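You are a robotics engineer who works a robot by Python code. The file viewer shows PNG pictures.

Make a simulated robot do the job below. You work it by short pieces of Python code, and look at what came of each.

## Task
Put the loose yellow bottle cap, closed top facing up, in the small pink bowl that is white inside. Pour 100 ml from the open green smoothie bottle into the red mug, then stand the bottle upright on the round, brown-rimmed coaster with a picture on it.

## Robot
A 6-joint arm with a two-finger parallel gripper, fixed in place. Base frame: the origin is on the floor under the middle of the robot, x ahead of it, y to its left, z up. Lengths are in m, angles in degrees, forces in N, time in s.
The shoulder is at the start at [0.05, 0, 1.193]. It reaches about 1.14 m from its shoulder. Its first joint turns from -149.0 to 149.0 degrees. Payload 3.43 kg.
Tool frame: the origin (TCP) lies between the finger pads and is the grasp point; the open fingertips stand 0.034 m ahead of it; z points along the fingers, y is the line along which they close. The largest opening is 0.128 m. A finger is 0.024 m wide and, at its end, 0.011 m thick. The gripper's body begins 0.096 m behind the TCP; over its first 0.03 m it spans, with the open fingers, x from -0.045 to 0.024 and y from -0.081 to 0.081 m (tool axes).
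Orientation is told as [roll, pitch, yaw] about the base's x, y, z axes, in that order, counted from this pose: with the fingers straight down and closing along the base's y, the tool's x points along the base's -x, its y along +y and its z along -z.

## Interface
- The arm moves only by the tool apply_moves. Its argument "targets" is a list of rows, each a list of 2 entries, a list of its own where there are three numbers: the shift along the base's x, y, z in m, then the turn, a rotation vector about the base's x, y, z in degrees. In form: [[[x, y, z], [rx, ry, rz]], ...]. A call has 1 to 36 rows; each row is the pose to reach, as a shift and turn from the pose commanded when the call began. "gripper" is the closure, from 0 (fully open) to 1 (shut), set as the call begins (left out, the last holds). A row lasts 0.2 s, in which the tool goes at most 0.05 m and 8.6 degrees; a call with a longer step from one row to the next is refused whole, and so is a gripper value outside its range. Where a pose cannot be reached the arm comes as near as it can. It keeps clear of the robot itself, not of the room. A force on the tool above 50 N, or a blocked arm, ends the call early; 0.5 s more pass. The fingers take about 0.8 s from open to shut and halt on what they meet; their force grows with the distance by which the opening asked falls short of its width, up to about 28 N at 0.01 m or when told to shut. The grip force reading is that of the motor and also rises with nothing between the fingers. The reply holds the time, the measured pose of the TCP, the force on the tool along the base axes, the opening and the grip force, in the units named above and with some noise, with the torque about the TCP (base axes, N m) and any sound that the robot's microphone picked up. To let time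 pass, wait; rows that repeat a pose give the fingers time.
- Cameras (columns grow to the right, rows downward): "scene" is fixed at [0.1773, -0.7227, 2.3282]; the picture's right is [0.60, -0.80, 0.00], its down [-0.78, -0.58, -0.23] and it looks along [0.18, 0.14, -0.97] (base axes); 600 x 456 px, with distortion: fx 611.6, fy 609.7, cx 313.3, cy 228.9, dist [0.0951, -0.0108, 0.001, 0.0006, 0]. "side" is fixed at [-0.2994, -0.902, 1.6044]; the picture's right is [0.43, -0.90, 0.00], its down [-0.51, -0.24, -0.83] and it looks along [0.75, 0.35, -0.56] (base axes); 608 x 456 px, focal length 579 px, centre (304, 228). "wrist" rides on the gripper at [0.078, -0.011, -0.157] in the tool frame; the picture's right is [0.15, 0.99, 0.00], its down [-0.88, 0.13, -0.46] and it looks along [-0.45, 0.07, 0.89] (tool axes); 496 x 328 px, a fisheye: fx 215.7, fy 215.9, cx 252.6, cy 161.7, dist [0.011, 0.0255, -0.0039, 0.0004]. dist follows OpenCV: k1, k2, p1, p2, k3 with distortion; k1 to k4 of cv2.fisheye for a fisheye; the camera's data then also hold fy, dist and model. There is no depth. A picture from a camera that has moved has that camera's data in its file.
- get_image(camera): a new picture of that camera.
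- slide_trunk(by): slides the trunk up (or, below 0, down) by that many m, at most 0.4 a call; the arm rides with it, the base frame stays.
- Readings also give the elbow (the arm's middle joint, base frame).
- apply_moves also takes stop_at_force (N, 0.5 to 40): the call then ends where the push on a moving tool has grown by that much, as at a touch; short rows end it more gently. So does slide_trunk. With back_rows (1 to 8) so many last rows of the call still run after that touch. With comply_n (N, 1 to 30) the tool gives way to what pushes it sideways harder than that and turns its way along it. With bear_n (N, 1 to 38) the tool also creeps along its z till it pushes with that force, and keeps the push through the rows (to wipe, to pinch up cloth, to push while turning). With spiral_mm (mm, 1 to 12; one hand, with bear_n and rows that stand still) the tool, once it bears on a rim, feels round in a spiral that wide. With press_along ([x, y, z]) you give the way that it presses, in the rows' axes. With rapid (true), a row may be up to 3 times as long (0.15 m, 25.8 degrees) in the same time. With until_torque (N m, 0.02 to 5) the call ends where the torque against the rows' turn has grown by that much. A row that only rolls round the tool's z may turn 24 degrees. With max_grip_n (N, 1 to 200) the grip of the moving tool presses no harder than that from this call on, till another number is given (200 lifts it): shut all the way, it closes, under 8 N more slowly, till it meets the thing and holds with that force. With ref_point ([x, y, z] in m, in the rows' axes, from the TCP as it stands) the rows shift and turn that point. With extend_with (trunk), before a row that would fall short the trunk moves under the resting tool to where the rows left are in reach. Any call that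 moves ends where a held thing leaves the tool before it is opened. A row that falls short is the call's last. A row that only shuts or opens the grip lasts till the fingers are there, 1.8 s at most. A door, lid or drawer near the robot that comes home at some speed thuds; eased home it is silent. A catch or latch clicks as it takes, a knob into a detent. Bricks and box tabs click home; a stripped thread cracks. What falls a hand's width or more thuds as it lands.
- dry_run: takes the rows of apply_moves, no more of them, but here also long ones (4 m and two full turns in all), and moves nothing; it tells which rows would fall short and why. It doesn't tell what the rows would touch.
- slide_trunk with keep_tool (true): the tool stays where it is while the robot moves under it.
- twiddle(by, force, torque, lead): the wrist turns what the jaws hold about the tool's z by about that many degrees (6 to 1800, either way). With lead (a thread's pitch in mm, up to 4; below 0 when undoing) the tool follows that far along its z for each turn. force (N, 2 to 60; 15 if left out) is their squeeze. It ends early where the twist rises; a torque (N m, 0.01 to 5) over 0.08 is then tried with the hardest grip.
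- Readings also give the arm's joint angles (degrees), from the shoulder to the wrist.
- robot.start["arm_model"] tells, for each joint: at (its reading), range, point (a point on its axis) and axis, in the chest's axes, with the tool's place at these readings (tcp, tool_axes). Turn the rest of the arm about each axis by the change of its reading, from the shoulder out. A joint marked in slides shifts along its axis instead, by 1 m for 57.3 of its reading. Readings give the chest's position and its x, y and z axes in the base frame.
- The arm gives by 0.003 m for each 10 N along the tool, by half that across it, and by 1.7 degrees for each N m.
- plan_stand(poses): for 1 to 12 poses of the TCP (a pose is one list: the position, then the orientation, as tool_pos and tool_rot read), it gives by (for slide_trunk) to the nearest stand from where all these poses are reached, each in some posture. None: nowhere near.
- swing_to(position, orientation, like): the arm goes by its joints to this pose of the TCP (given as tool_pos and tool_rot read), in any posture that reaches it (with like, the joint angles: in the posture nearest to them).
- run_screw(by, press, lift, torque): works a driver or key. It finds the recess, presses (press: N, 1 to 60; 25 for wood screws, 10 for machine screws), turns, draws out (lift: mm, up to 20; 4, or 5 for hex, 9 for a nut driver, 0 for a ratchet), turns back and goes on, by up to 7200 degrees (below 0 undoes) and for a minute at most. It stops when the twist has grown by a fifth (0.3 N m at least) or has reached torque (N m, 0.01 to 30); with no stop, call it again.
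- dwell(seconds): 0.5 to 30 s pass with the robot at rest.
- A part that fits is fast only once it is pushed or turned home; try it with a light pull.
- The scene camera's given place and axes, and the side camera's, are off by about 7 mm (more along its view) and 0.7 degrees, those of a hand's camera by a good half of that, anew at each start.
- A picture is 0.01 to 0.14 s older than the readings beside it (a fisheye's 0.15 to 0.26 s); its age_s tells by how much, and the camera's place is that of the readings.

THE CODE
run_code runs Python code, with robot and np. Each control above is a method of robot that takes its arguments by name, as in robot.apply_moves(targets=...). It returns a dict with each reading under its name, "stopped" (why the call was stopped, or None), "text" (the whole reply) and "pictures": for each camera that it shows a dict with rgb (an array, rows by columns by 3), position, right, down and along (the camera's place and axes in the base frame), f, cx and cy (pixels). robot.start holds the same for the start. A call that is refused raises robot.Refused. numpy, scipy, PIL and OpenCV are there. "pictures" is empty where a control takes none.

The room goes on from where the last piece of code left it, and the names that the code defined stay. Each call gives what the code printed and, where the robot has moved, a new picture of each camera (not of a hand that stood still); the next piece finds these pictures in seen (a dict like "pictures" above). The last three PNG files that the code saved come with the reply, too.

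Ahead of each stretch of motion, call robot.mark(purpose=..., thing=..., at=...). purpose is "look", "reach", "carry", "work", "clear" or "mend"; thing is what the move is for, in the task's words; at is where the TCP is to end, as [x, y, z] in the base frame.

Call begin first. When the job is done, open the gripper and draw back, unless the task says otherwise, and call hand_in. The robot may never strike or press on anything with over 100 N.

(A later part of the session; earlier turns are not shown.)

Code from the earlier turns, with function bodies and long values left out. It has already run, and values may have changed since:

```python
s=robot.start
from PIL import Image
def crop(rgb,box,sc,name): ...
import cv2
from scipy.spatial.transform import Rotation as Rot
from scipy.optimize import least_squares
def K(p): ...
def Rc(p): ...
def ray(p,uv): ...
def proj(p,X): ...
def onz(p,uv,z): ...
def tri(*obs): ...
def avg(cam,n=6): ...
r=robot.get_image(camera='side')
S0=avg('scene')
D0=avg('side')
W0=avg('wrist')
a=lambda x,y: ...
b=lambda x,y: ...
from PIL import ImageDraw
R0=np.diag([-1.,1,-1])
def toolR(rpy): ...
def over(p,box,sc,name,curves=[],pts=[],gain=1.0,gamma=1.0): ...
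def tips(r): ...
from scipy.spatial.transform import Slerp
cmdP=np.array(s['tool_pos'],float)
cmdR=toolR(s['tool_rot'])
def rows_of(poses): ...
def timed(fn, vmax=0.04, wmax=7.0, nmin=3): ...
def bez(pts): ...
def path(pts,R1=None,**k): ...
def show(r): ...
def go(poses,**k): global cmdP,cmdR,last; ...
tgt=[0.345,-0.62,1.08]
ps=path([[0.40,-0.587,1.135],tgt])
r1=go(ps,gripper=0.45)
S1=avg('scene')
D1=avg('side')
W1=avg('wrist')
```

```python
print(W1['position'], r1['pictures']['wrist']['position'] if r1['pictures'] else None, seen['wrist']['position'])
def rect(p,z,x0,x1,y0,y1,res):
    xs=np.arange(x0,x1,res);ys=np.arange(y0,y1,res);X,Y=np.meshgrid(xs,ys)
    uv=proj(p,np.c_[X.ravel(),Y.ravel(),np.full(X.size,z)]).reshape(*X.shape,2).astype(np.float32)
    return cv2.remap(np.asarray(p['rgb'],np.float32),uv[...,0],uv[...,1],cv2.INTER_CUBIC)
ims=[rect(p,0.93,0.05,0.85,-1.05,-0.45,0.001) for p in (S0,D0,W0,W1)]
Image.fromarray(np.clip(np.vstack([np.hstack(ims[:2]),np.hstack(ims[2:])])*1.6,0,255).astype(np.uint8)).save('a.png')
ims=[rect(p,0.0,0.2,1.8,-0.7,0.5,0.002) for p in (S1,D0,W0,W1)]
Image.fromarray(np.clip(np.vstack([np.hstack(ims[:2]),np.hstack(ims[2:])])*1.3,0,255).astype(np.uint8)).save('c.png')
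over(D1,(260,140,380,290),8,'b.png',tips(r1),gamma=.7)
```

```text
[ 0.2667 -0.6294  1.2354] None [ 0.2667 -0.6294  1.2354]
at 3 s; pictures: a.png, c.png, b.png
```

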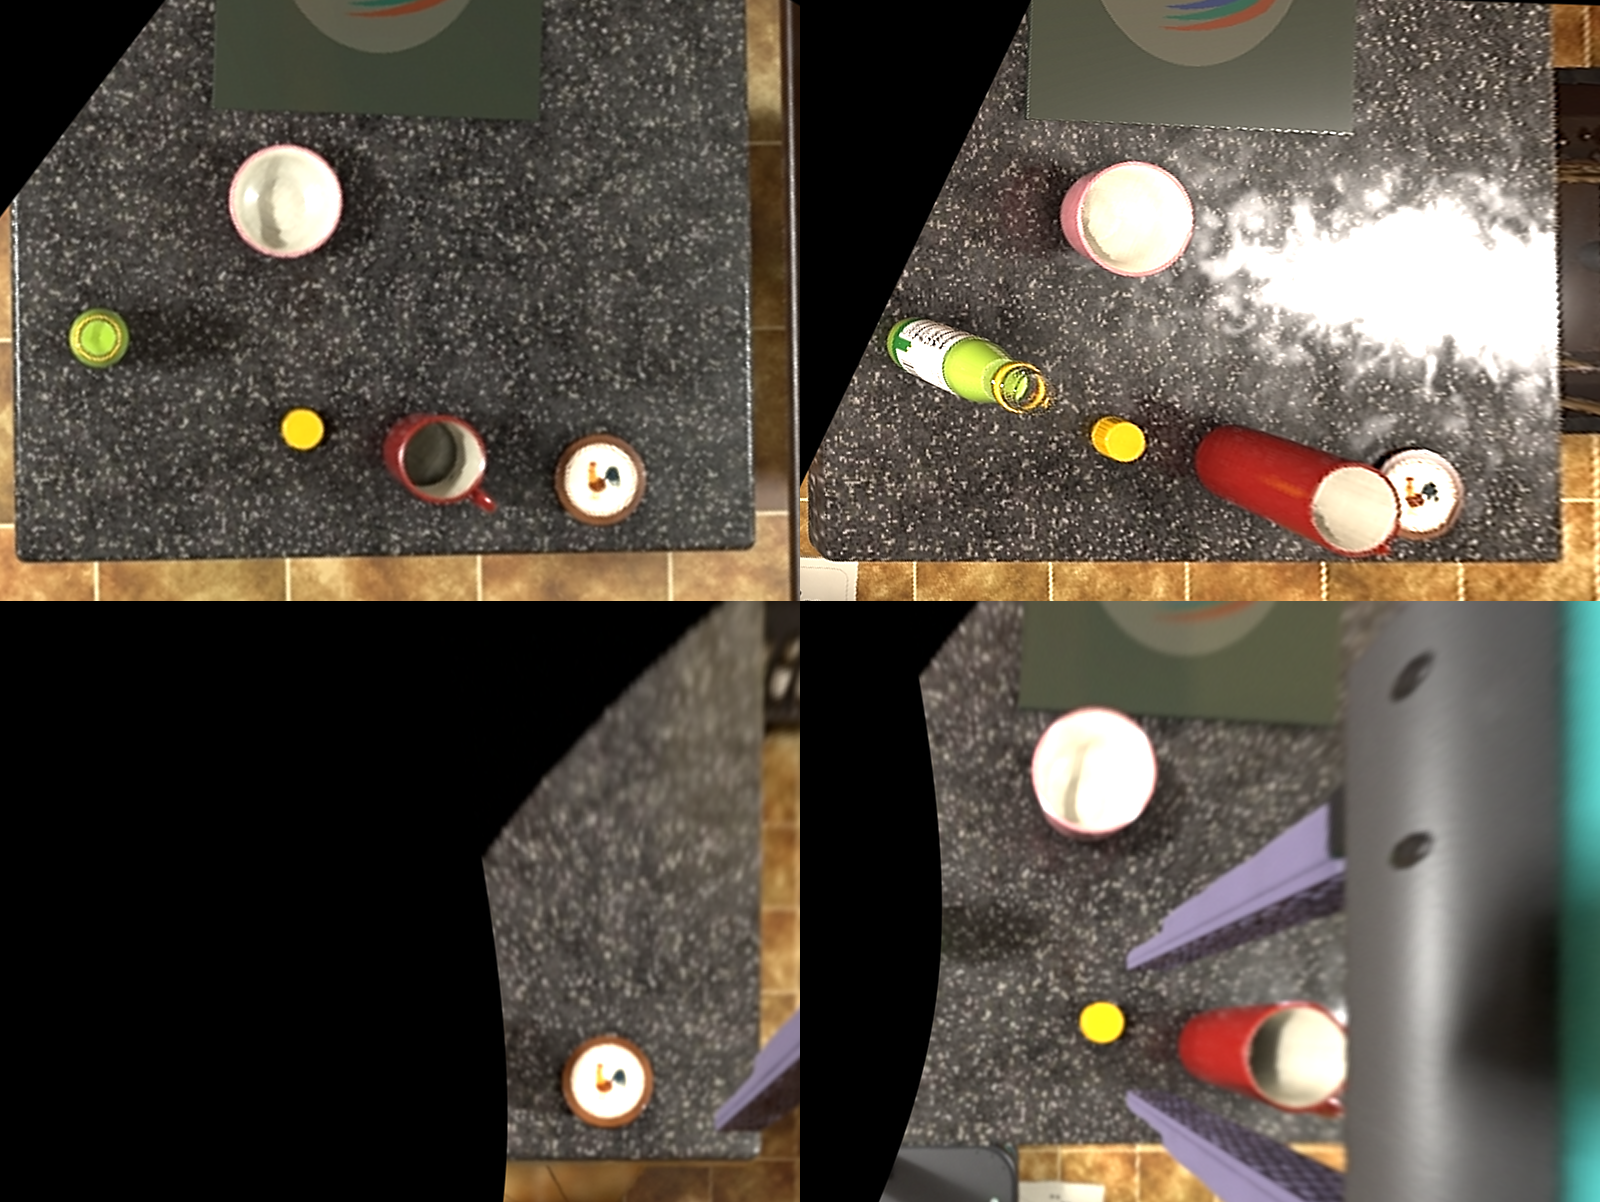

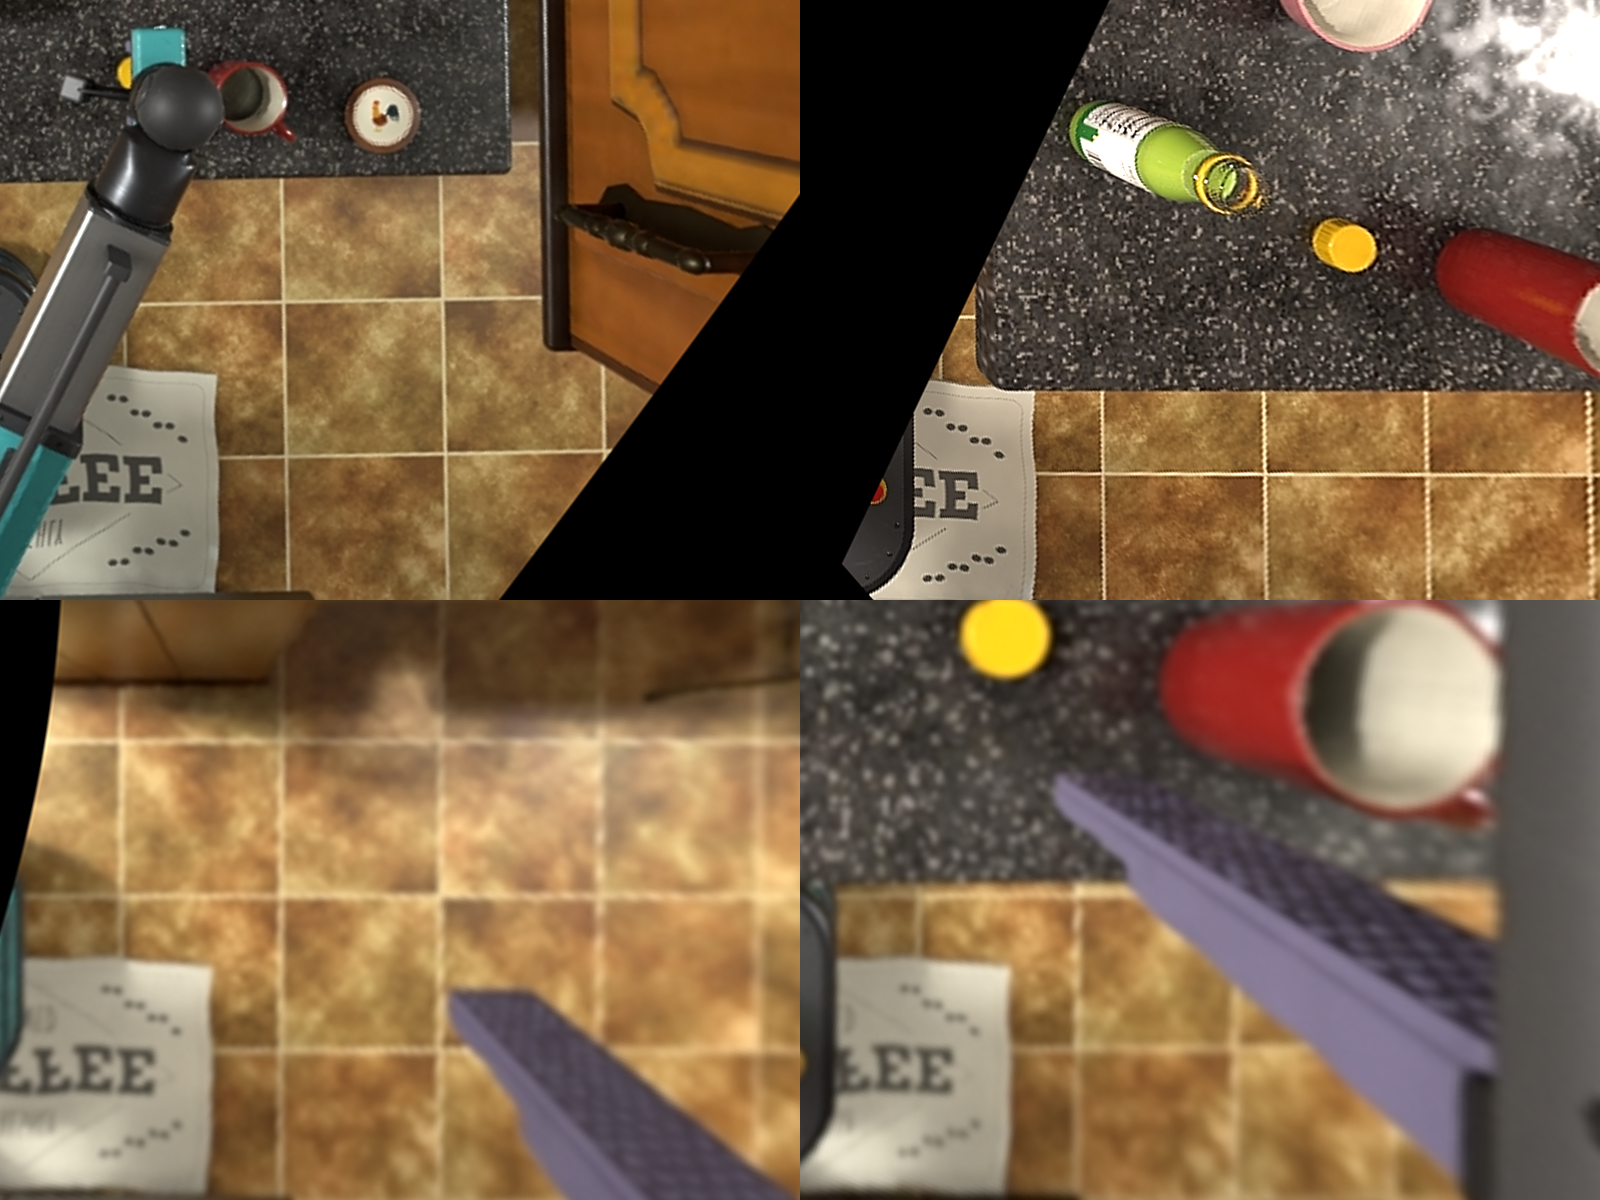

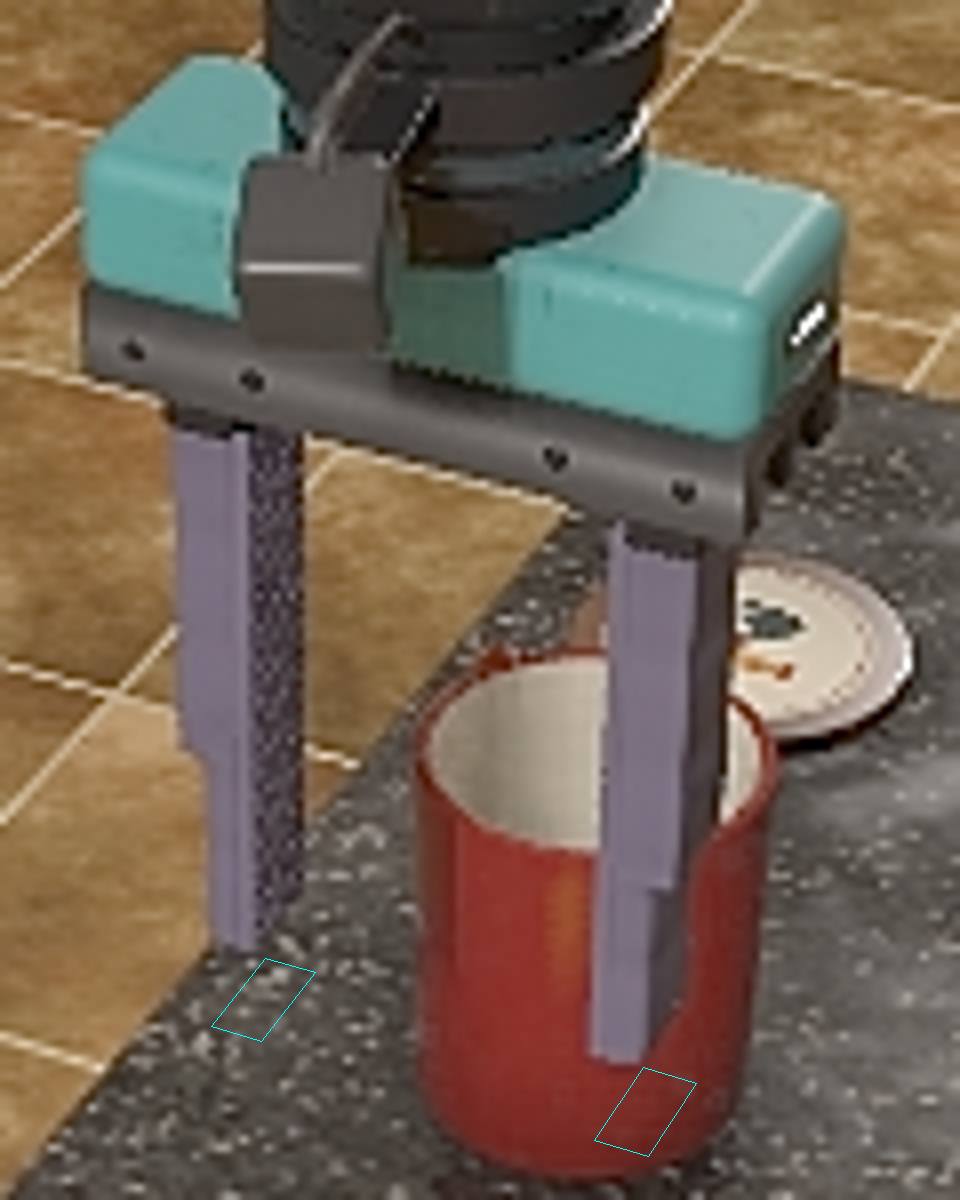

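```python
for p,n in ((S0,'scene'),(S1,'scene'),(D0,'side'),(D1,'side'),(W0,'wrist'),(W1,'wrist')): p['name']=n
IDX={'scene':0,'side':6,'wrist':12}
par=np.zeros(24); par[18]=0.93; par[19:23]=[0.02,-0.105,0.032,0.058]
def cor(p,x=None):
    x=par if x is None else x; i=IDX[p['name']]; R=Rc(p); U,_,Vt=np.linalg.svd(R); R=U@Vt
    q=dict(p); q['position']=p['position']+x[i:i+3]@R
    R2=Rot.from_rotvec(x[i+3:i+6]).as_matrix()@R; q['right'],q['down'],q['along']=R2; return q
def hp(im,s1=1.2,s2=8):
    g=im.mean(2); return cv2.GaussianBlur(g,(0,0),s1)-cv2.GaussianBlur(g,(0,0),s2)
def match(pa,pb,z,box,res,half=24,srch=28,step=30,thr=0.62,kind='c'):
    ca,cb=cor(pa),cor(pb);Ia=rect(ca,z,*box,res);Ib=rect(cb,z,*box,res);A=hp(Ia);B=hp(Ib);out=[]
    m=half+srch
    for y in range(m,A.shape[0]-m,step):
        for x in range(m,A.shape[1]-m,step):
            T=A[y-half:y+half+1,x-half:x+half+1];raw=Ia[y-half:y+half+1,x-half:x+half+1]
            if (raw.sum(2)==0).any() or T.std()<1: continue
            sat=(raw.max(2)-raw.min(2))
            if kind=='c' and (sat>30).mean()>0.003: continue
            if kind=='f' and (raw[...,0]<55).mean()>0.01: continue
            C=cv2.matchTemplate(B[y-m:y+m+1,x-m:x+m+1],T,cv2.TM_CCOEFF_NORMED);j,i=np.unravel_index(C.argmax(),C.shape)
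            if C[j,i]<thr or min(i,j)==0 or max(i,j)==2*srch: continue
            dx=.5*(C[j,i-1]-C[j,i+1])/(C[j,i-1]-2*C[j,i]+C[j,i+1]);dy=.5*(C[j-1,i]-C[j+1,i])/(C[j-1,i]-2*C[j,i]+C[j+1,i])
            Xa=[box[0]+x*res,box[2]+y*res,z];Xb=[box[0]+(x+i+dx-srch)*res,box[2]+(y+j+dy-srch)*res,z]
            out.append(np.r_[proj(ca,Xa),proj(cb,Xb)])
    return (pa,pb,kind,np.array(out))
cb_=(0.02,0.85,-1.05,-0.45); fb=(0.1,1.8,-0.6,0.6)
def allm():
    M=[match(S0,q,par[18],cb_,0.001) for q in (D0,W0,W1)]+[match(D0,W1,par[18],cb_,0.001)]+[match(S1,q,0,fb,0.002,half=30,kind='f',thr=.7) for q in (D0,W0,W1)]
    return [m for m in M if len(m[3])>1]
M=allm();print([len(m[3]) for m in M])
cv=lambda box,sc:(lambda x,y:np.array([box[0]+(x+.5)/sc-.5,box[1]+(y+.5)/sc-.5]))
d0=cv((240,20),8);d1=cv((260,140),8);w1=cv((0,0),3);w0=cv((120,100),4);s0=cv((300,20),9)
# hand points: (picture, reading, kind, pixel)
HP=[]
for p,r,px in ((D0,s,[d0(198,312),d0(281,326),d0(493,361),d0(583,377)]),(D1,r1,[d1(133,350),d1(252,380),d1(556,458),d1(684,491)]),(W1,r1,[w1(1157,774),w1(993,781),w1(461,728),w1(278,683)])):
    for k in range(4): HP.append((p,r,('s',k),px[k],0.4 if p['name']!='wrist' else 1.0))
for p,r,sg,xx,px in ((D0,s,1,1,d0(200,798)),(D0,s,-1,1,d0(636,891)),(D1,r1,1,1,d1(254,952)),(D1,r1,-1,1,d1(592,1054)),(W1,r1,-1,1,w1(620,386)),(W1,r1,1,1,w1(861,421)),(W0,s,-1,1,w0(224,101)),(W0,s,1,1,w0(786,180)),(W0,s,-1,-1,w0(224,200)),(W0,s,1,-1,w0(763,264)),(S0,s,1,1,s0(160,450)),(S0,s,-1,1,s0(588,757))):
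    HP.append((p,r,('t',sg,xx),px,0.7 if p['name']!='scene' else 1.5))
def resid(x,parts=False):
    out=[]
    for pa,pb,kind,m in M:
        X=onz(cor(pa,x),m[:,:2],x[18] if kind=='c' else 0.0)
        out.append((proj(cor(pb,x),X)-m[:,2:]).ravel()/0.5)
    h=[]
    for p,r,k,px,sg in HP:
        if k[0]=='s': q=np.array([x[19],[x[22],x[21],-x[21],-x[22]][k[1]],x[20]])
        else: q=np.array([0.012*k[2],k[1]*(r['finger_gap']/2+x[23]),0.034])
        h.append((proj(cor(p,x),toolR(r['tool_rot'])@q+r['tool_pos'])-px)/sg)
    out.append(np.ravel(h))
    sig=np.r_[[.005,.005,.01],[.009]*3,[.005,.005,.01],[.009]*3,[.003,.003,.006],[.005]*3]
    out.append(np.r_[x[:18]/sig,x[23]/0.001])
    return out if parts else np.concatenate(out)
def solve():
    global par
    o=least_squares(resid,par,loss='soft_l1',x_scale=0.001);par=o.x
    print(par,'\nsd',np.sqrt(np.diag(np.linalg.inv(o.jac.T@o.jac))));print([round(float(np.median(np.abs(q))),2) for q in resid(par,True)])
solve();M=allm();print([len(m[3]) for m in M]);solve();print(resid(par,True)[-2].reshape(-1,2).round(1).tolist())
S,D,W=cor(S0),cor(D0),cor(W1)
print('cap',tri((S,a(256,574)),(D,b(193,471)),(W,w1(734,355))))
print('mug',tri((S,a(356,356)),(D,b(258,157))))
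print('bowl',tri((S,a(567,844)),(D,b(720,629))))
print('coaster',tri((S,a(485,130)),(D,b(331,102)),(cor(W0),(153,61))))
print('ring',tri((S,a(167,968)),(D,b(211,686))))
```

```text
[164, 101, 118, 62, 70, 120, 55]
[-0.0104  0.0054 -0.0143 -0.0029 -0.005   0.0115 -0.0067  0.0058 -0.0311
  0.0096 -0.0069  0.0034  0.0071 -0.0045 -0.0027  0.009  -0.002  -0.0079
  0.9136  0.0263 -0.1129  0.03    0.0544  0.0037] 
sd [0.0012 0.0011 0.0013 0.0008 0.0008 0.0005 0.0006 0.001  0.0012 0.0006
 0.0006 0.0004 0.0003 0.0004 0.0012 0.0009 0.0007 0.0005 0.001  0.0009
 0.0011 0.0003 0.0004 0.0005]
[0.17, 0.29, 0.38, 0.55, 0.25, 0.17, 0.31, 0.75, 1.28]
[170, 104, 123, 72, 72, 123, 55]
[-0.0091  0.0069 -0.0135 -0.0038 -0.004   0.011  -0.0062  0.0065 -0.0307
  0.0091 -0.0064  0.0028  0.0071 -0.0044 -0.0028  0.0089 -0.0025 -0.0094
  0.9133  0.0262 -0.1128  0.03    0.0544  0.0037] 
sd [0.0012 0.0011 0.0012 0.0007 0.0008 0.0005 0.0006 0.0009 0.0012 0.0005
 0.0006 0.0004 0.0003 0.0005 0.0011 0.0008 0.0007 0.0005 0.001  0.0009
 0.0011 0.0003 0.0005 0.0005]
[0.14, 0.21, 0.24, 0.38, 0.22, 0.14, 0.3, 0.84, 1.3]
[[-1.4, -0.8], [-0.8, -0.8], [0.1, -0.6], [-0.1, -1.0], [-0.7, -5.5], [-0.3, -5.6], [0.6, -6.3], [1.0, -6.7], [-1.1, -3.0], [-0.3, -2.8], [0.8, -1.2], [1.5, -0.5], [-1.1, 2.8], [1.1, 2.8], [-0.9, -0.3], [2.3, 0.3], [-0.7, 1.4], [-0.1, -0.7], [0.3, 2.0], [-3.6, -1.1], [0.5, -1.2], [-3.9, -0.8], [-0.3, 0.2], [0.4, 0.1]]
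cap (array([ 0.3498, -0.6208,  0.929 ]), [array([-0.1, -0.1]), array([-0.,  0.]), array([-0.2, -0. ])])
mug (array([ 0.4712, -0.5971,  1.0097]), [array([0., 0.]), array([-0., -0.])])
bowl (array([ 0.331 , -0.85  ,  0.9551]), [array([0., 0.]), array([-0., -0.])])
coaster (array([ 0.6547, -0.5652,  0.9178]), [array([-0.2, -0.2]), array([-0.5,  0.5]), array([-1.1,  0.5])])
ring (array([ 0.1455, -0.7156,  1.0457]), [array([0.1, 0. ]), array([-0.2, -0. ])])
at 3 s; pictures: none, as the robot has not moved
```

```python
def resid2(x,useH=1.0,pw=1.0,parts=False):
    out=[]
    for pa,pb,kind,m in M:
        X=onz(cor(pa,x),m[:,:2],x[18] if kind=='c' else x[26])
        out.append((proj(cor(pb,x),X)-m[:,2:]).ravel()/0.3)
    h=[]
    for p,r,k,px,sg in HP:
        if k[0]=='s': q=np.array([x[19],[x[22],x[21],-x[21],-x[22]][k[1]],x[20]])
        else: q=np.array([0.012*k[2]+x[25],k[1]*(r['finger_gap']/2+x[23]),0.034+x[24]])
        h.append((proj(cor(p,x),toolR(r['tool_rot'])@q+r['tool_pos'])-px)/sg*useH)
    out.append(np.ravel(h))
    sig=np.r_[[.007,.007,.02],[.01]*3,[.007,.007,.02],[.01]*3,[.004,.004,.01],[.006]*3]
    out.append(np.r_[x[:18]/sig*pw,x[23]/0.003,x[24]/0.01,x[25]/0.001,x[26]/0.002])
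    return out if parts else np.concatenate(out)
for uh in (1,0.01):
    o=least_squares(resid2,np.r_[par[:24],0,0,0],loss='soft_l1',x_scale=0.001,args=(uh,))
    print(o.x,'\nsd',np.sqrt(np.diag(np.linalg.inv(o.jac.T@o.jac))));print([round(float(np.median(np.abs(q))),2) for q in resid2(o.x,parts=True)])
    print(resid2(o.x,parts=True)[-2].reshape(-1,2).round(1).tolist())
    print('cap',tri((cor(S0,o.x),a(256,574)),(cor(D0,o.x),b(193,471)),(cor(W1,o.x),w1(734,355))))
    if uh==1: parH=o.x.copy()
```

```text
[-0.0076  0.004  -0.0175 -0.0039 -0.0041  0.0107 -0.0053  0.0006 -0.0314
  0.0101 -0.0066  0.003   0.0068 -0.0002 -0.0057  0.0093 -0.0021 -0.0094
  0.9177  0.0238 -0.1171  0.03    0.0544  0.0027 -0.0092 -0.0004 -0.0005] 
sd [0.001  0.0012 0.0021 0.0005 0.0005 0.0003 0.0007 0.0019 0.0016 0.0004
 0.0004 0.0003 0.0003 0.0014 0.002  0.0006 0.0005 0.0003 0.0021 0.0014
 0.0022 0.0003 0.0005 0.0004 0.0024 0.0011 0.002 ]
[0.16, 0.4, 0.35, 0.49, 0.27, 0.21, 0.27, 0.9, 0.71]
[[-1.5, -1.1], [-0.8, -1.0], [0.1, -0.8], [-0.1, -1.2], [-0.7, -5.1], [-0.3, -5.2], [0.7, -5.8], [1.0, -6.2], [-1.4, -3.1], [-0.5, -3.0], [0.7, -1.4], [1.6, -0.7], [-1.3, 0.3], [-0.0, 0.1], [-0.9, -2.3], [0.8, -2.2], [-0.3, 0.9], [0.0, -1.2], [-0.4, 1.4], [-2.5, -1.5], [-0.2, -1.0], [-3.0, -0.4], [-0.4, 0.1], [-0.2, -0.2]]
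cap (array([ 0.3523, -0.6209,  0.9333]), [array([-0.1, -0.1]), array([-0.,  0.]), array([-0.2, -0. ])])
[-0.001   0.0022 -0.0163 -0.0039 -0.0039  0.0105  0.0005 -0.0006 -0.0283
  0.01   -0.0066  0.0028  0.0022  0.0038 -0.0031  0.009  -0.0022 -0.0097
  0.9171  0.0136 -0.1127  0.032   0.0574  0.0001 -0.0007 -0.     -0.0007] 
sd [0.0037 0.0044 0.0026 0.0005 0.0006 0.0003 0.0035 0.003  0.0043 0.0004
 0.0004 0.0003 0.0035 0.0041 0.0032 0.0006 0.0005 0.0003 0.0022 0.0355
 0.027  0.0247 0.0298 0.003  0.0098 0.001  0.0021]
[0.17, 0.4, 0.33, 0.46, 0.27, 0.22, 0.28, 4.9, 0.37]
[[-5.9, 0.5], [-4.4, 0.7], [0.5, 1.6], [1.3, 1.4], [-7.1, -5.9], [-5.6, -5.7], [0.8, -5.0], [2.5, -5.0], [1.4, -3.8], [5.8, -3.5], [11.1, 0.1], [12.1, 1.7], [-3.6, 6.4], [-5.7, 5.7], [-4.1, 5.8], [-6.9, 4.8], [12.1, -10.1], [1.6, -13.3], [12.5, -9.5], [-1.9, -13.3], [11.9, -12.0], [-2.0, -12.5], [-1.8, 2.3], [-3.0, 1.0]]
cap (array([ 0.3577, -0.6247,  0.9327]), [array([-0.1, -0.1]), array([-0.,  0.]), array([-0.2, -0. ])])
at 3 s; pictures: none, as the robot has not moved
```

```python
tgt=[0.3515,-0.6215,0.957]
robot.mark(purpose='reach',thing='yellow bottle cap',at=tgt)
r2=go(path([[0.3515,-0.6215,1.02],tgt],vmax=0.035))
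S2=avg('scene');D2=avg('side');W2=avg('wrist')
for p,n in ((S2,'scene'),(D2,'side'),(W2,'wrist')): p['name']=n
def circ(c,r,n=60):
    t=np.linspace(0,2*np.pi,n);return np.c_[c[0]+r*np.cos(t),c[1]+r*np.sin(t),np.full(n,c[2])]
print(W2['position'])
capc=[circ([0.3498,-0.6208,0.929],0.02),circ([0.3498,-0.6208,0.9133],0.02)]
over(cor(W2),(160,80,340,220),6,'c.png',tips(r2)+capc);over(cor(D2),(260,210,380,350),8,'b.png',tips(r2)+capc,gamma=.7)
```

```text
{'time': 4.9, 'tool_pos': [0.3516, -0.6208, 0.9558], 'tool_rot': [0.0, -0.1, 0.0], 'ft_force': [-0.3, 1.0, -0.5], 'wrist_torque': [-0.04, 0.02, 0.0], 'finger_gap': 0.07, 'grip_force': 0.1, 'joint angles': [64.0, 90.7, 0.0, 9.7, 0.0, -90.7, -64.0], 'stopped': None}
["joints allow a turn about the tool's z of: [230.0, -100.0]", 'chest position: [-0.0008, -0.0002, 1.1927]']
[ 0.2754 -0.6306  1.1127]
at 5 s; pictures: scene, wrist, side, c.png, b.png
```

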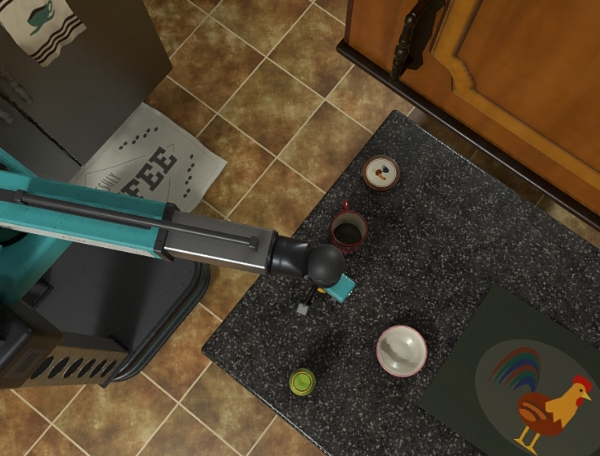

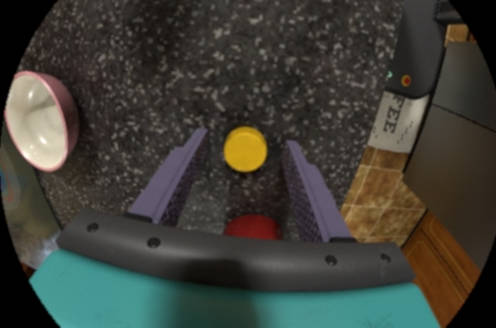

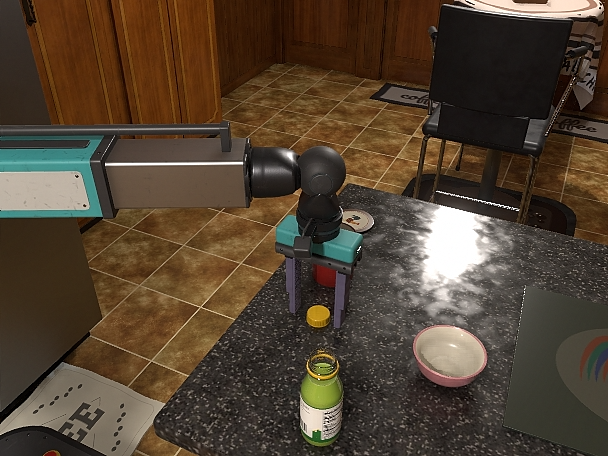

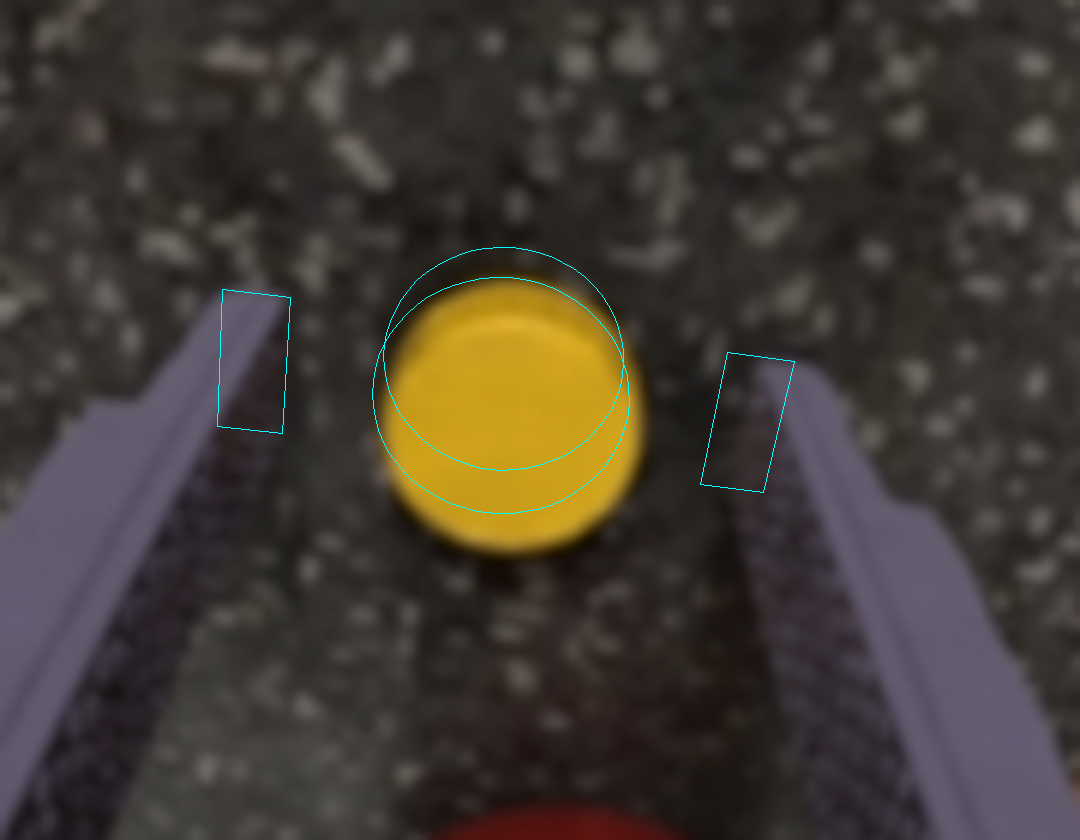

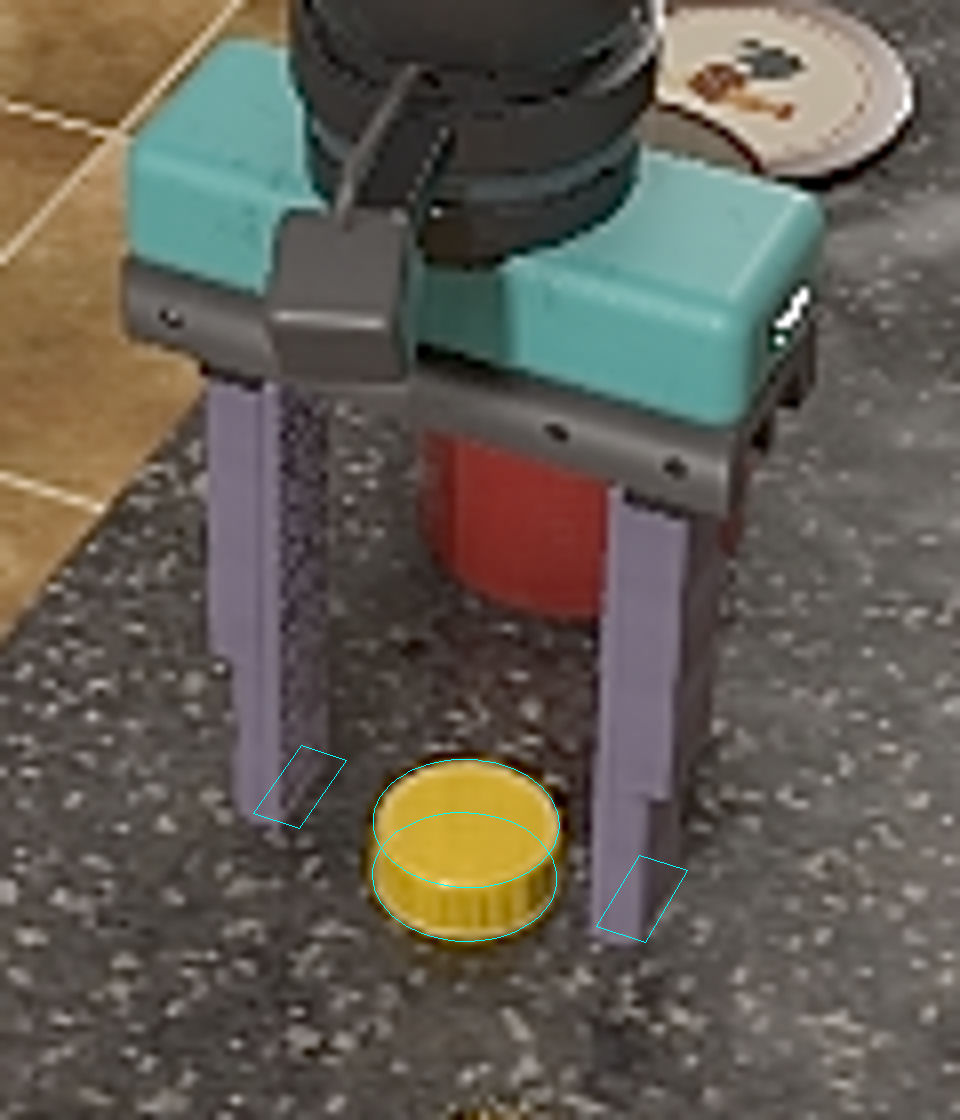

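```python
d2=cv((260,210),8);w2=cv((160,80),6)
M=allm()+[match(S0,W2,par[18],cb_,0.001),match(W1,W2,par[18],cb_,0.001),match(D0,W2,par[18],cb_,0.001),match(S1,W2,0,fb,0.002,half=30,kind='f',thr=.7)]
M=[m for m in M if len(m[3])>1];print([len(m[3]) for m in M])
for k,px in ((0,d2(172,317)),(2,d2(556,432)),(3,d2(676,466))): HP.append((D2,r2,('s',k),px,0.4))
HP+= [(D2,r2,('t',1,1),d2(280,828),0.7),(D2,r2,('t',-1,1),d2(591,933),0.7)]
for i,(p,r) in enumerate(((W0,s),(W1,r1),(W2,r2))): p['view']=i; r['view']=i; p['tcp']=np.array(r['tool_pos'])
def cor3(p,x):
    q=cor(p,x)
    if 'view' in p:
        e=x[27+6*p['view']:33+6*p['view']];Rr=Rot.from_rotvec(e[3:]).as_matrix()
        q['position']=p['tcp']+e[:3]+Rr@(q['position']-p['tcp'])
        for k in('right','down','along'): q[k]=Rr@q[k]
    return q
def resid3(x,sp=0.002,sr=0.003,parts=False):
    out=[]
    for pa,pb,kind,m in M:
        X=onz(cor3(pa,x),m[:,:2],x[18] if kind=='c' else x[26])
        out.append((proj(cor3(pb,x),X)-m[:,2:]).ravel()/0.3)
    h=[]
    for p,r,k,px,sg in HP:
        if k[0]=='s': q=np.array([x[19],[x[22],x[21],-x[21],-x[22]][k[1]],x[20]])
        else: q=np.array([0.012*k[2]+x[25],k[1]*(r['finger_gap']/2+x[23]),0.034+x[24]])
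        e=x[27+6*r['view']:33+6*r['view']]
        h.append((proj(cor3(p,x),Rot.from_rotvec(e[3:]).as_matrix()@toolR(r['tool_rot'])@q+r['tool_pos']+e[:3])-px)/sg)
    out.append(np.ravel(h))
    sig=np.r_[[.007,.007,.015],[.01]*3,[.007,.007,.015],[.01]*3,[.004,.004,.008],[.006]*3]
    n=(len(x)-27)//6
    out.append(np.r_[x[:18]/sig,x[23]/0.003,x[24]/0.005,x[25]/0.001,x[26]/0.002,x[27:]/np.tile([sp]*3+[sr]*3,n)])
    return out if parts else np.concatenate(out)
for sp,sr in ((0.0005,0.001),(0.003,0.004)):
    o=least_squares(resid3,np.r_[parH,np.zeros(18)],loss='soft_l1',x_scale=0.001,args=(sp,sr))
    print(o.x[:27],'\n',o.x[27:].reshape(-1,6),o.cost);print([round(float(np.median(np.abs(q))),2) for q in resid3(o.x,parts=True)])
    print(resid3(o.x,parts=True)[-2].reshape(-1,2).round(1).tolist())
    print('cap',tri((cor3(S0,o.x),a(256,574)),(cor3(D0,o.x),b(193,471)),(cor3(W1,o.x),w1(734,355)),(cor3(W2,o.x),w2(512,432))))
```

```text
[169, 102, 126, 73, 73, 123, 55, 71, 83, 46, 30]
[-0.0046 -0.0014  0.0021 -0.0005 -0.0032  0.0164 -0.0002  0.0042 -0.0164
  0.0119 -0.0025  0.0069  0.0061 -0.0039  0.0058  0.0056 -0.0035 -0.0037
  0.9103  0.023  -0.1066  0.0294  0.0537  0.0019 -0.0008 -0.0003  0.0005] 
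 [[-0.0001  0.     -0.0001  0.0007 -0.0002 -0.0005]
 [ 0.0036  0.0009  0.0025  0.0002 -0.001   0.0001]
 [-0.0007 -0.0015 -0.0006 -0.0005  0.0011  0.0002]] 6022.530517737901
[0.14, 0.2, 0.28, 0.33, 0.21, 0.16, 0.25, 0.38, 0.33, 0.45, 0.28, 0.76, 0.33]
[[0.3, -0.9], [1.0, -0.7], [0.8, -0.4], [0.6, -0.6], [-0.8, -7.3], [-0.3, -7.2], [-0.9, -7.8], [-0.5, -8.0], [0.1, -1.3], [0.4, -1.1], [1.2, -0.2], [0.7, -0.3], [-0.7, -0.2], [0.1, -0.0], [-1.2, -3.9], [-0.3, -3.7], [0.6, 0.5], [0.7, -0.9], [-0.4, 0.6], [-1.1, -0.8], [-0.4, -1.0], [-2.0, 0.9], [-0.2, 0.1], [-0.1, -0.0], [2.3, 1.7], [3.9, 1.9], [3.5, 2.3], [0.6, 1.5], [1.8, 1.9]]
cap (array([ 0.3564, -0.6204,  0.9254]), [array([-0.1, -0.1]), array([-0.1,  0.1]), array([-0.2, -0.1]), array([-0.1,  0.5])])
[-0.0047 -0.0013  0.0001 -0.0005 -0.0031  0.0167 -0.0001  0.0038 -0.0181
  0.0119 -0.0023  0.007   0.0061 -0.0032  0.0044  0.0047 -0.003  -0.0027
  0.9109  0.023  -0.1081  0.0294  0.0537  0.002  -0.002  -0.0003  0.0002] 
 [[-0.0002  0.0002 -0.0007  0.0017 -0.0009 -0.0009]
 [ 0.0032  0.0008  0.0019  0.0012 -0.0018 -0.0003]
 [-0.0012 -0.0016 -0.0013  0.0004  0.0004 -0.0002]] 6006.721949239194
[0.14, 0.19, 0.28, 0.33, 0.21, 0.16, 0.25, 0.38, 0.33, 0.45, 0.29, 0.81, 0.44]
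[[0.4, -1.0], [1.1, -0.8], [0.8, -0.4], [0.6, -0.6], [-0.7, -7.5], [-0.3, -7.3], [-0.9, -7.8], [-0.5, -7.9], [0.1, -1.0], [0.3, -1.0], [1.1, -0.3], [0.6, -0.4], [-0.8, -0.2], [0.1, 0.1], [-1.3, -3.9], [-0.3, -3.6], [0.6, 0.4], [0.9, -0.8], [-0.3, 0.6], [-1.0, -0.6], [-0.3, -1.1], [-1.9, 1.0], [-0.2, 0.1], [-0.1, -0.0], [2.4, 1.6], [3.9, 1.9], [3.4, 2.3], [0.5, 1.4], [1.8, 1.9]]
cap (array([ 0.3559, -0.6206,  0.9261]), [array([-0.1, -0.1]), array([-0.1,  0.1]), array([-0.2, -0.1]), array([-0.1,  0.5])])
at 5 s; pictures: none, as the robot has not moved
```

```python
import time
def snap(n=6):
    time.sleep(0.5);out=[]
    for c in('scene','side','wrist'):
        p=avg(c,n);p['name']=c;out.append(p)
    return out
print(robot.get_image(camera='wrist')['text'],robot.get_image(camera='wrist')['taken'])
S2b,D2b,W2b=snap()
print(W2b['position'],W2['position'],np.abs(W2b['rgb']-W2['rgb']).mean(),np.abs(D2b['rgb']-D2['rgb']).mean())
for i in range(4):
    q=robot.get_image(camera='wrist');print(q['taken'],q['pictures']['wrist']['position'],q['pictures']['wrist']['along'],q['pictures']['wrist']['age_s'])
print(cv2.phaseCorrelate(W2['rgb'][20:120,150:300].mean(2),W2b['rgb'][20:120,150:300].mean(2)))
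print(cv2.phaseCorrelate(D2['rgb'][215:265,275:365].mean(2),D2b['rgb'][215:265,275:365].mean(2)))
```

```text
taken 
[ 0.2754 -0.6306  1.1127] [ 0.2754 -0.6306  1.1127] 0.40742846566570506 0.36118044334154104
 [ 0.2754 -0.6306  1.1127] [ 0.4513  0.0668 -0.8899] 0.207
 [ 0.2754 -0.6306  1.1127] [ 0.4513  0.0668 -0.8899] 0.207
 [ 0.2754 -0.6306  1.1127] [ 0.4513  0.0668 -0.8899] 0.207
 [ 0.2754 -0.6306  1.1127] [ 0.4513  0.0668 -0.8899] 0.207
((0.005586925022655009, -0.003196306040287311), 0.9973900832395369)
((-0.002746145620257323, 0.002583558760360205), 0.9994079000271601)
at 5 s; pictures: none, as the robot has not moved
```

```python
def resid4(x,sp=0.002,sr=0.003,parts=False):
    out=[]
    for pa,pb,kind,m in M:
        X=onz(cor3(pa,x),m[:,:2],x[18] if kind=='c' else x[26])
        out.append((proj(cor3(pb,x),X)-m[:,2:]).ravel()/0.3)
    h=[]
    for p,r,k,px,sg in HP:
        if k[0]=='s': q=np.array([x[19],[x[22],x[21],-x[21],-x[22]][k[1]],x[20]])
        else: q=np.array([0.012*k[2]+x[25],k[1]*(r['finger_gap']/2+x[23]),0.034+x[24]])
        h.append((proj(cor(p,x),toolR(r['tool_rot'])@q+r['tool_pos'])-px)/max(sg,0.7))
    out.append(np.ravel(h))
    sig=np.r_[[.007,.007,.015],[.01]*3,[.007,.007,.015],[.01]*3,[.004,.004,.008],[.006]*3]
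    n=(len(x)-27)//6
    out.append(np.r_[x[:18]/sig,x[23]/0.003,x[24]/0.001,x[25]/0.001,x[26]/0.002,x[27:]/np.tile([sp]*3+[sr]*3,n)])
    return out if parts else np.concatenate(out)
def prune(x):
    global M
    M=[(pa,pb,k,m[np.abs(e.reshape(-1,2)).max(1)<3]) for (pa,pb,k,m),e in zip(M,resid4(x,parts=True))]
prune(o.x)
o=least_squares(resid4,o.x,loss='soft_l1',x_scale=0.001)
print(o.x[:27],'\n',o.x[27:].reshape(-1,6),o.cost);print([round(float(np.median(np.abs(q))),2) for q in resid4(o.x,parts=True)])
print(resid4(o.x,parts=True)[-2].reshape(-1,2).round(1).tolist())
par=o.x.copy()
S,D=cor(S0),cor(D0)
capP=tri((S,a(256,574)),(D,b(193,471)),(cor3(W1,par),w1(734,355)),(cor3(W2,par),w2(512,432)));print(capP);capP=capP[0]
print('cap rel. to tcp',capP-(W2['tcp']+par[39:42]))
print('mug',tri((S,a(356,356)),(D,b(258,157))))
print('bowl',tri((S,a(567,844)),(D,b(720,629))))
print('coaster',tri((S,a(485,130)),(D,b(331,102)),(cor(W0),(153,61))))
print('ring',tri((S,a(167,968)),(D,b(211,686))))
capc=[circ(capP,0.02),circ([*capP[:2],par[18]],0.02)]
over(cor(W2),(160,80,340,220),5,'c.png',tips(r2)+capc);over(cor(D2),(270,260,370,350),8,'b.png',tips(r2)+capc,gamma=.7)
```

```text
[-0.0056 -0.0033  0.0006  0.0012 -0.0036  0.0148 -0.0021  0.0037 -0.0181
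  0.0127 -0.0041  0.0065  0.0065 -0.0041  0.0067  0.0045 -0.0012 -0.0036
  0.9101  0.0229 -0.106   0.0293  0.0534  0.0018 -0.0003 -0.0003 -0.0006] 
 [[ 0.     -0.0003  0.0007  0.002   0.0007 -0.0013]
 [ 0.0026  0.0011  0.0037  0.0014 -0.0014  0.    ]
 [-0.0018 -0.0016  0.0004  0.0005  0.0005 -0.    ]] 135.06063587328956
[0.13, 0.11, 0.19, 0.14, 0.14, 0.15, 0.24, 0.21, 0.2, 0.2, 0.24, 0.29, 0.46]
[[0.3, -0.3], [0.6, -0.3], [0.3, -0.1], [0.2, -0.3], [-0.4, 0.1], [-0.3, 0.2], [-0.7, -0.1], [-0.6, -0.2], [0.1, -0.5], [0.2, -0.3], [0.2, 0.3], [0.0, 0.1], [-0.7, -0.2], [-0.1, -0.1], [-1.4, -0.1], [-0.7, 0.1], [0.7, 0.6], [0.9, -0.8], [-0.4, 0.8], [-0.8, -0.6], [-0.3, -0.8], [-1.7, 1.1], [-0.2, 0.1], [-0.2, -0.1], [1.0, -0.0], [1.5, -0.0], [1.1, 0.1], [0.1, 0.1], [1.0, 0.4]]
(array([ 0.3556, -0.6205,  0.9252]), [array([-0.1, -0. ]), array([-0.1,  0.1]), array([-0.2, -0.1]), array([-0.1,  0.6])])
cap rel. to tcp [ 0.0058  0.0019 -0.031 ]
mug (array([ 0.4765, -0.5962,  1.0053]), [array([0., 0.]), array([-0., -0.])])
bowl (array([ 0.338 , -0.8483,  0.9521]), [array([0., 0.]), array([-0.1, -0. ])])
coaster (array([ 0.6583, -0.5644,  0.9139]), [array([-0.2, -0.2]), array([-0.4,  0.4]), array([-0.8,  0.3])])
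ring (array([ 0.1535, -0.7151,  1.042 ]), [array([0.1, 0. ]), array([-0.2, -0. ])])
at 5 s; pictures: c.png, b.png
```

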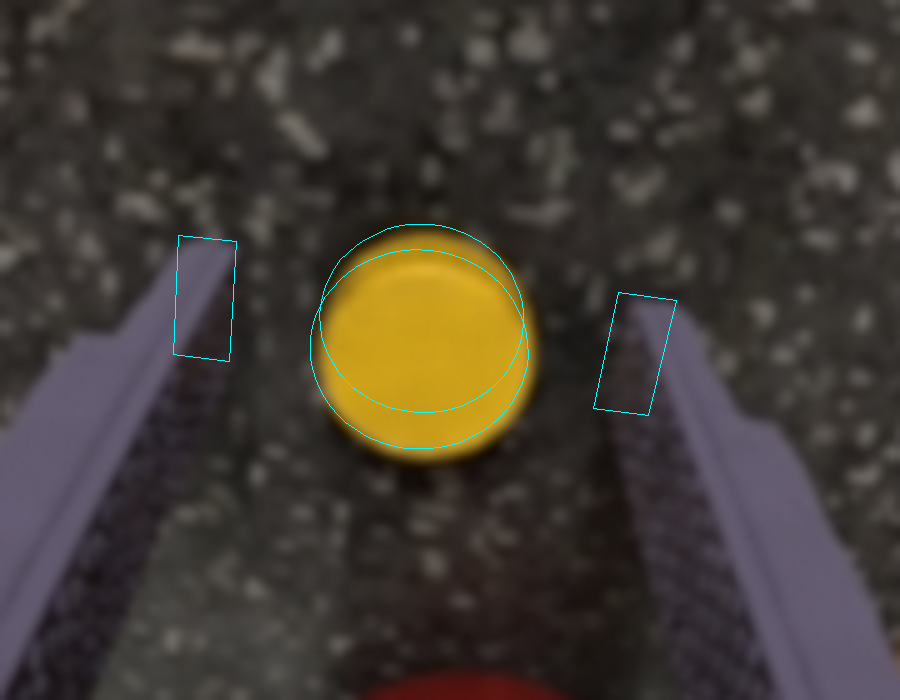

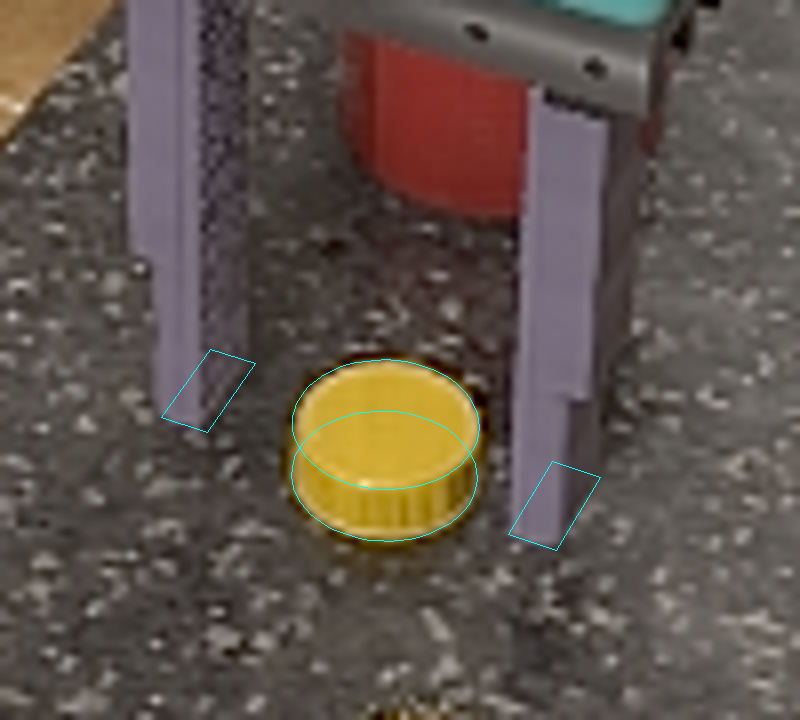

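```python
tgt=np.array([0.356,-0.6210,0.9512])
robot.mark(purpose='reach',thing='yellow bottle cap',at=list(tgt))
r3=go([(tgt,cmdR)]*4,gripper=1.0,max_grip_n=12)
S3,D3,W3=snap()
over(cor(W3),(160,80,340,220),5,'c.png',tips(r3)+capc);over(cor(D3),(270,260,370,350),8,'b.png',tips(r3)+capc,gamma=.7)
bw=np.array([0.338,-0.8483,0.9521])
bc=[circ(bw,0.054),circ([*bw[:2],0.916],0.023)]
ims=[over(S,(365,315,437,387),8,None,bc),over(D,(405,315,495,387),8,None,bc),over(cor3(W1,par),(62,62,138,134),8,None,bc)]
Image.fromarray(np.hstack([np.array(i) for i in ims])).save('a.png')
```

```text
{'time': 6.2, 'tool_pos': [0.3559, -0.62, 0.9508], 'tool_rot': [0.0, 0.0, 0.0], 'ft_force': [-0.3, -0.4, 0.5], 'wrist_torque': [-0.04, 0.0, -0.02], 'finger_gap': 0.05, 'grip_force': 0.1, 'joint angles': [63.7, 90.3, 0.0, 9.8, 0.0, -90.3, -63.7], 'stopped': None}
['mean force: [-0.21, -0.03, 0.19]', "joints allow a turn about the tool's z of: [230.0, -100.0]", 'chest position: [-0.0008, -0.0003, 1.1927]']
at 7 s; pictures: scene, wrist, side, c.png, b.png, a.png
```

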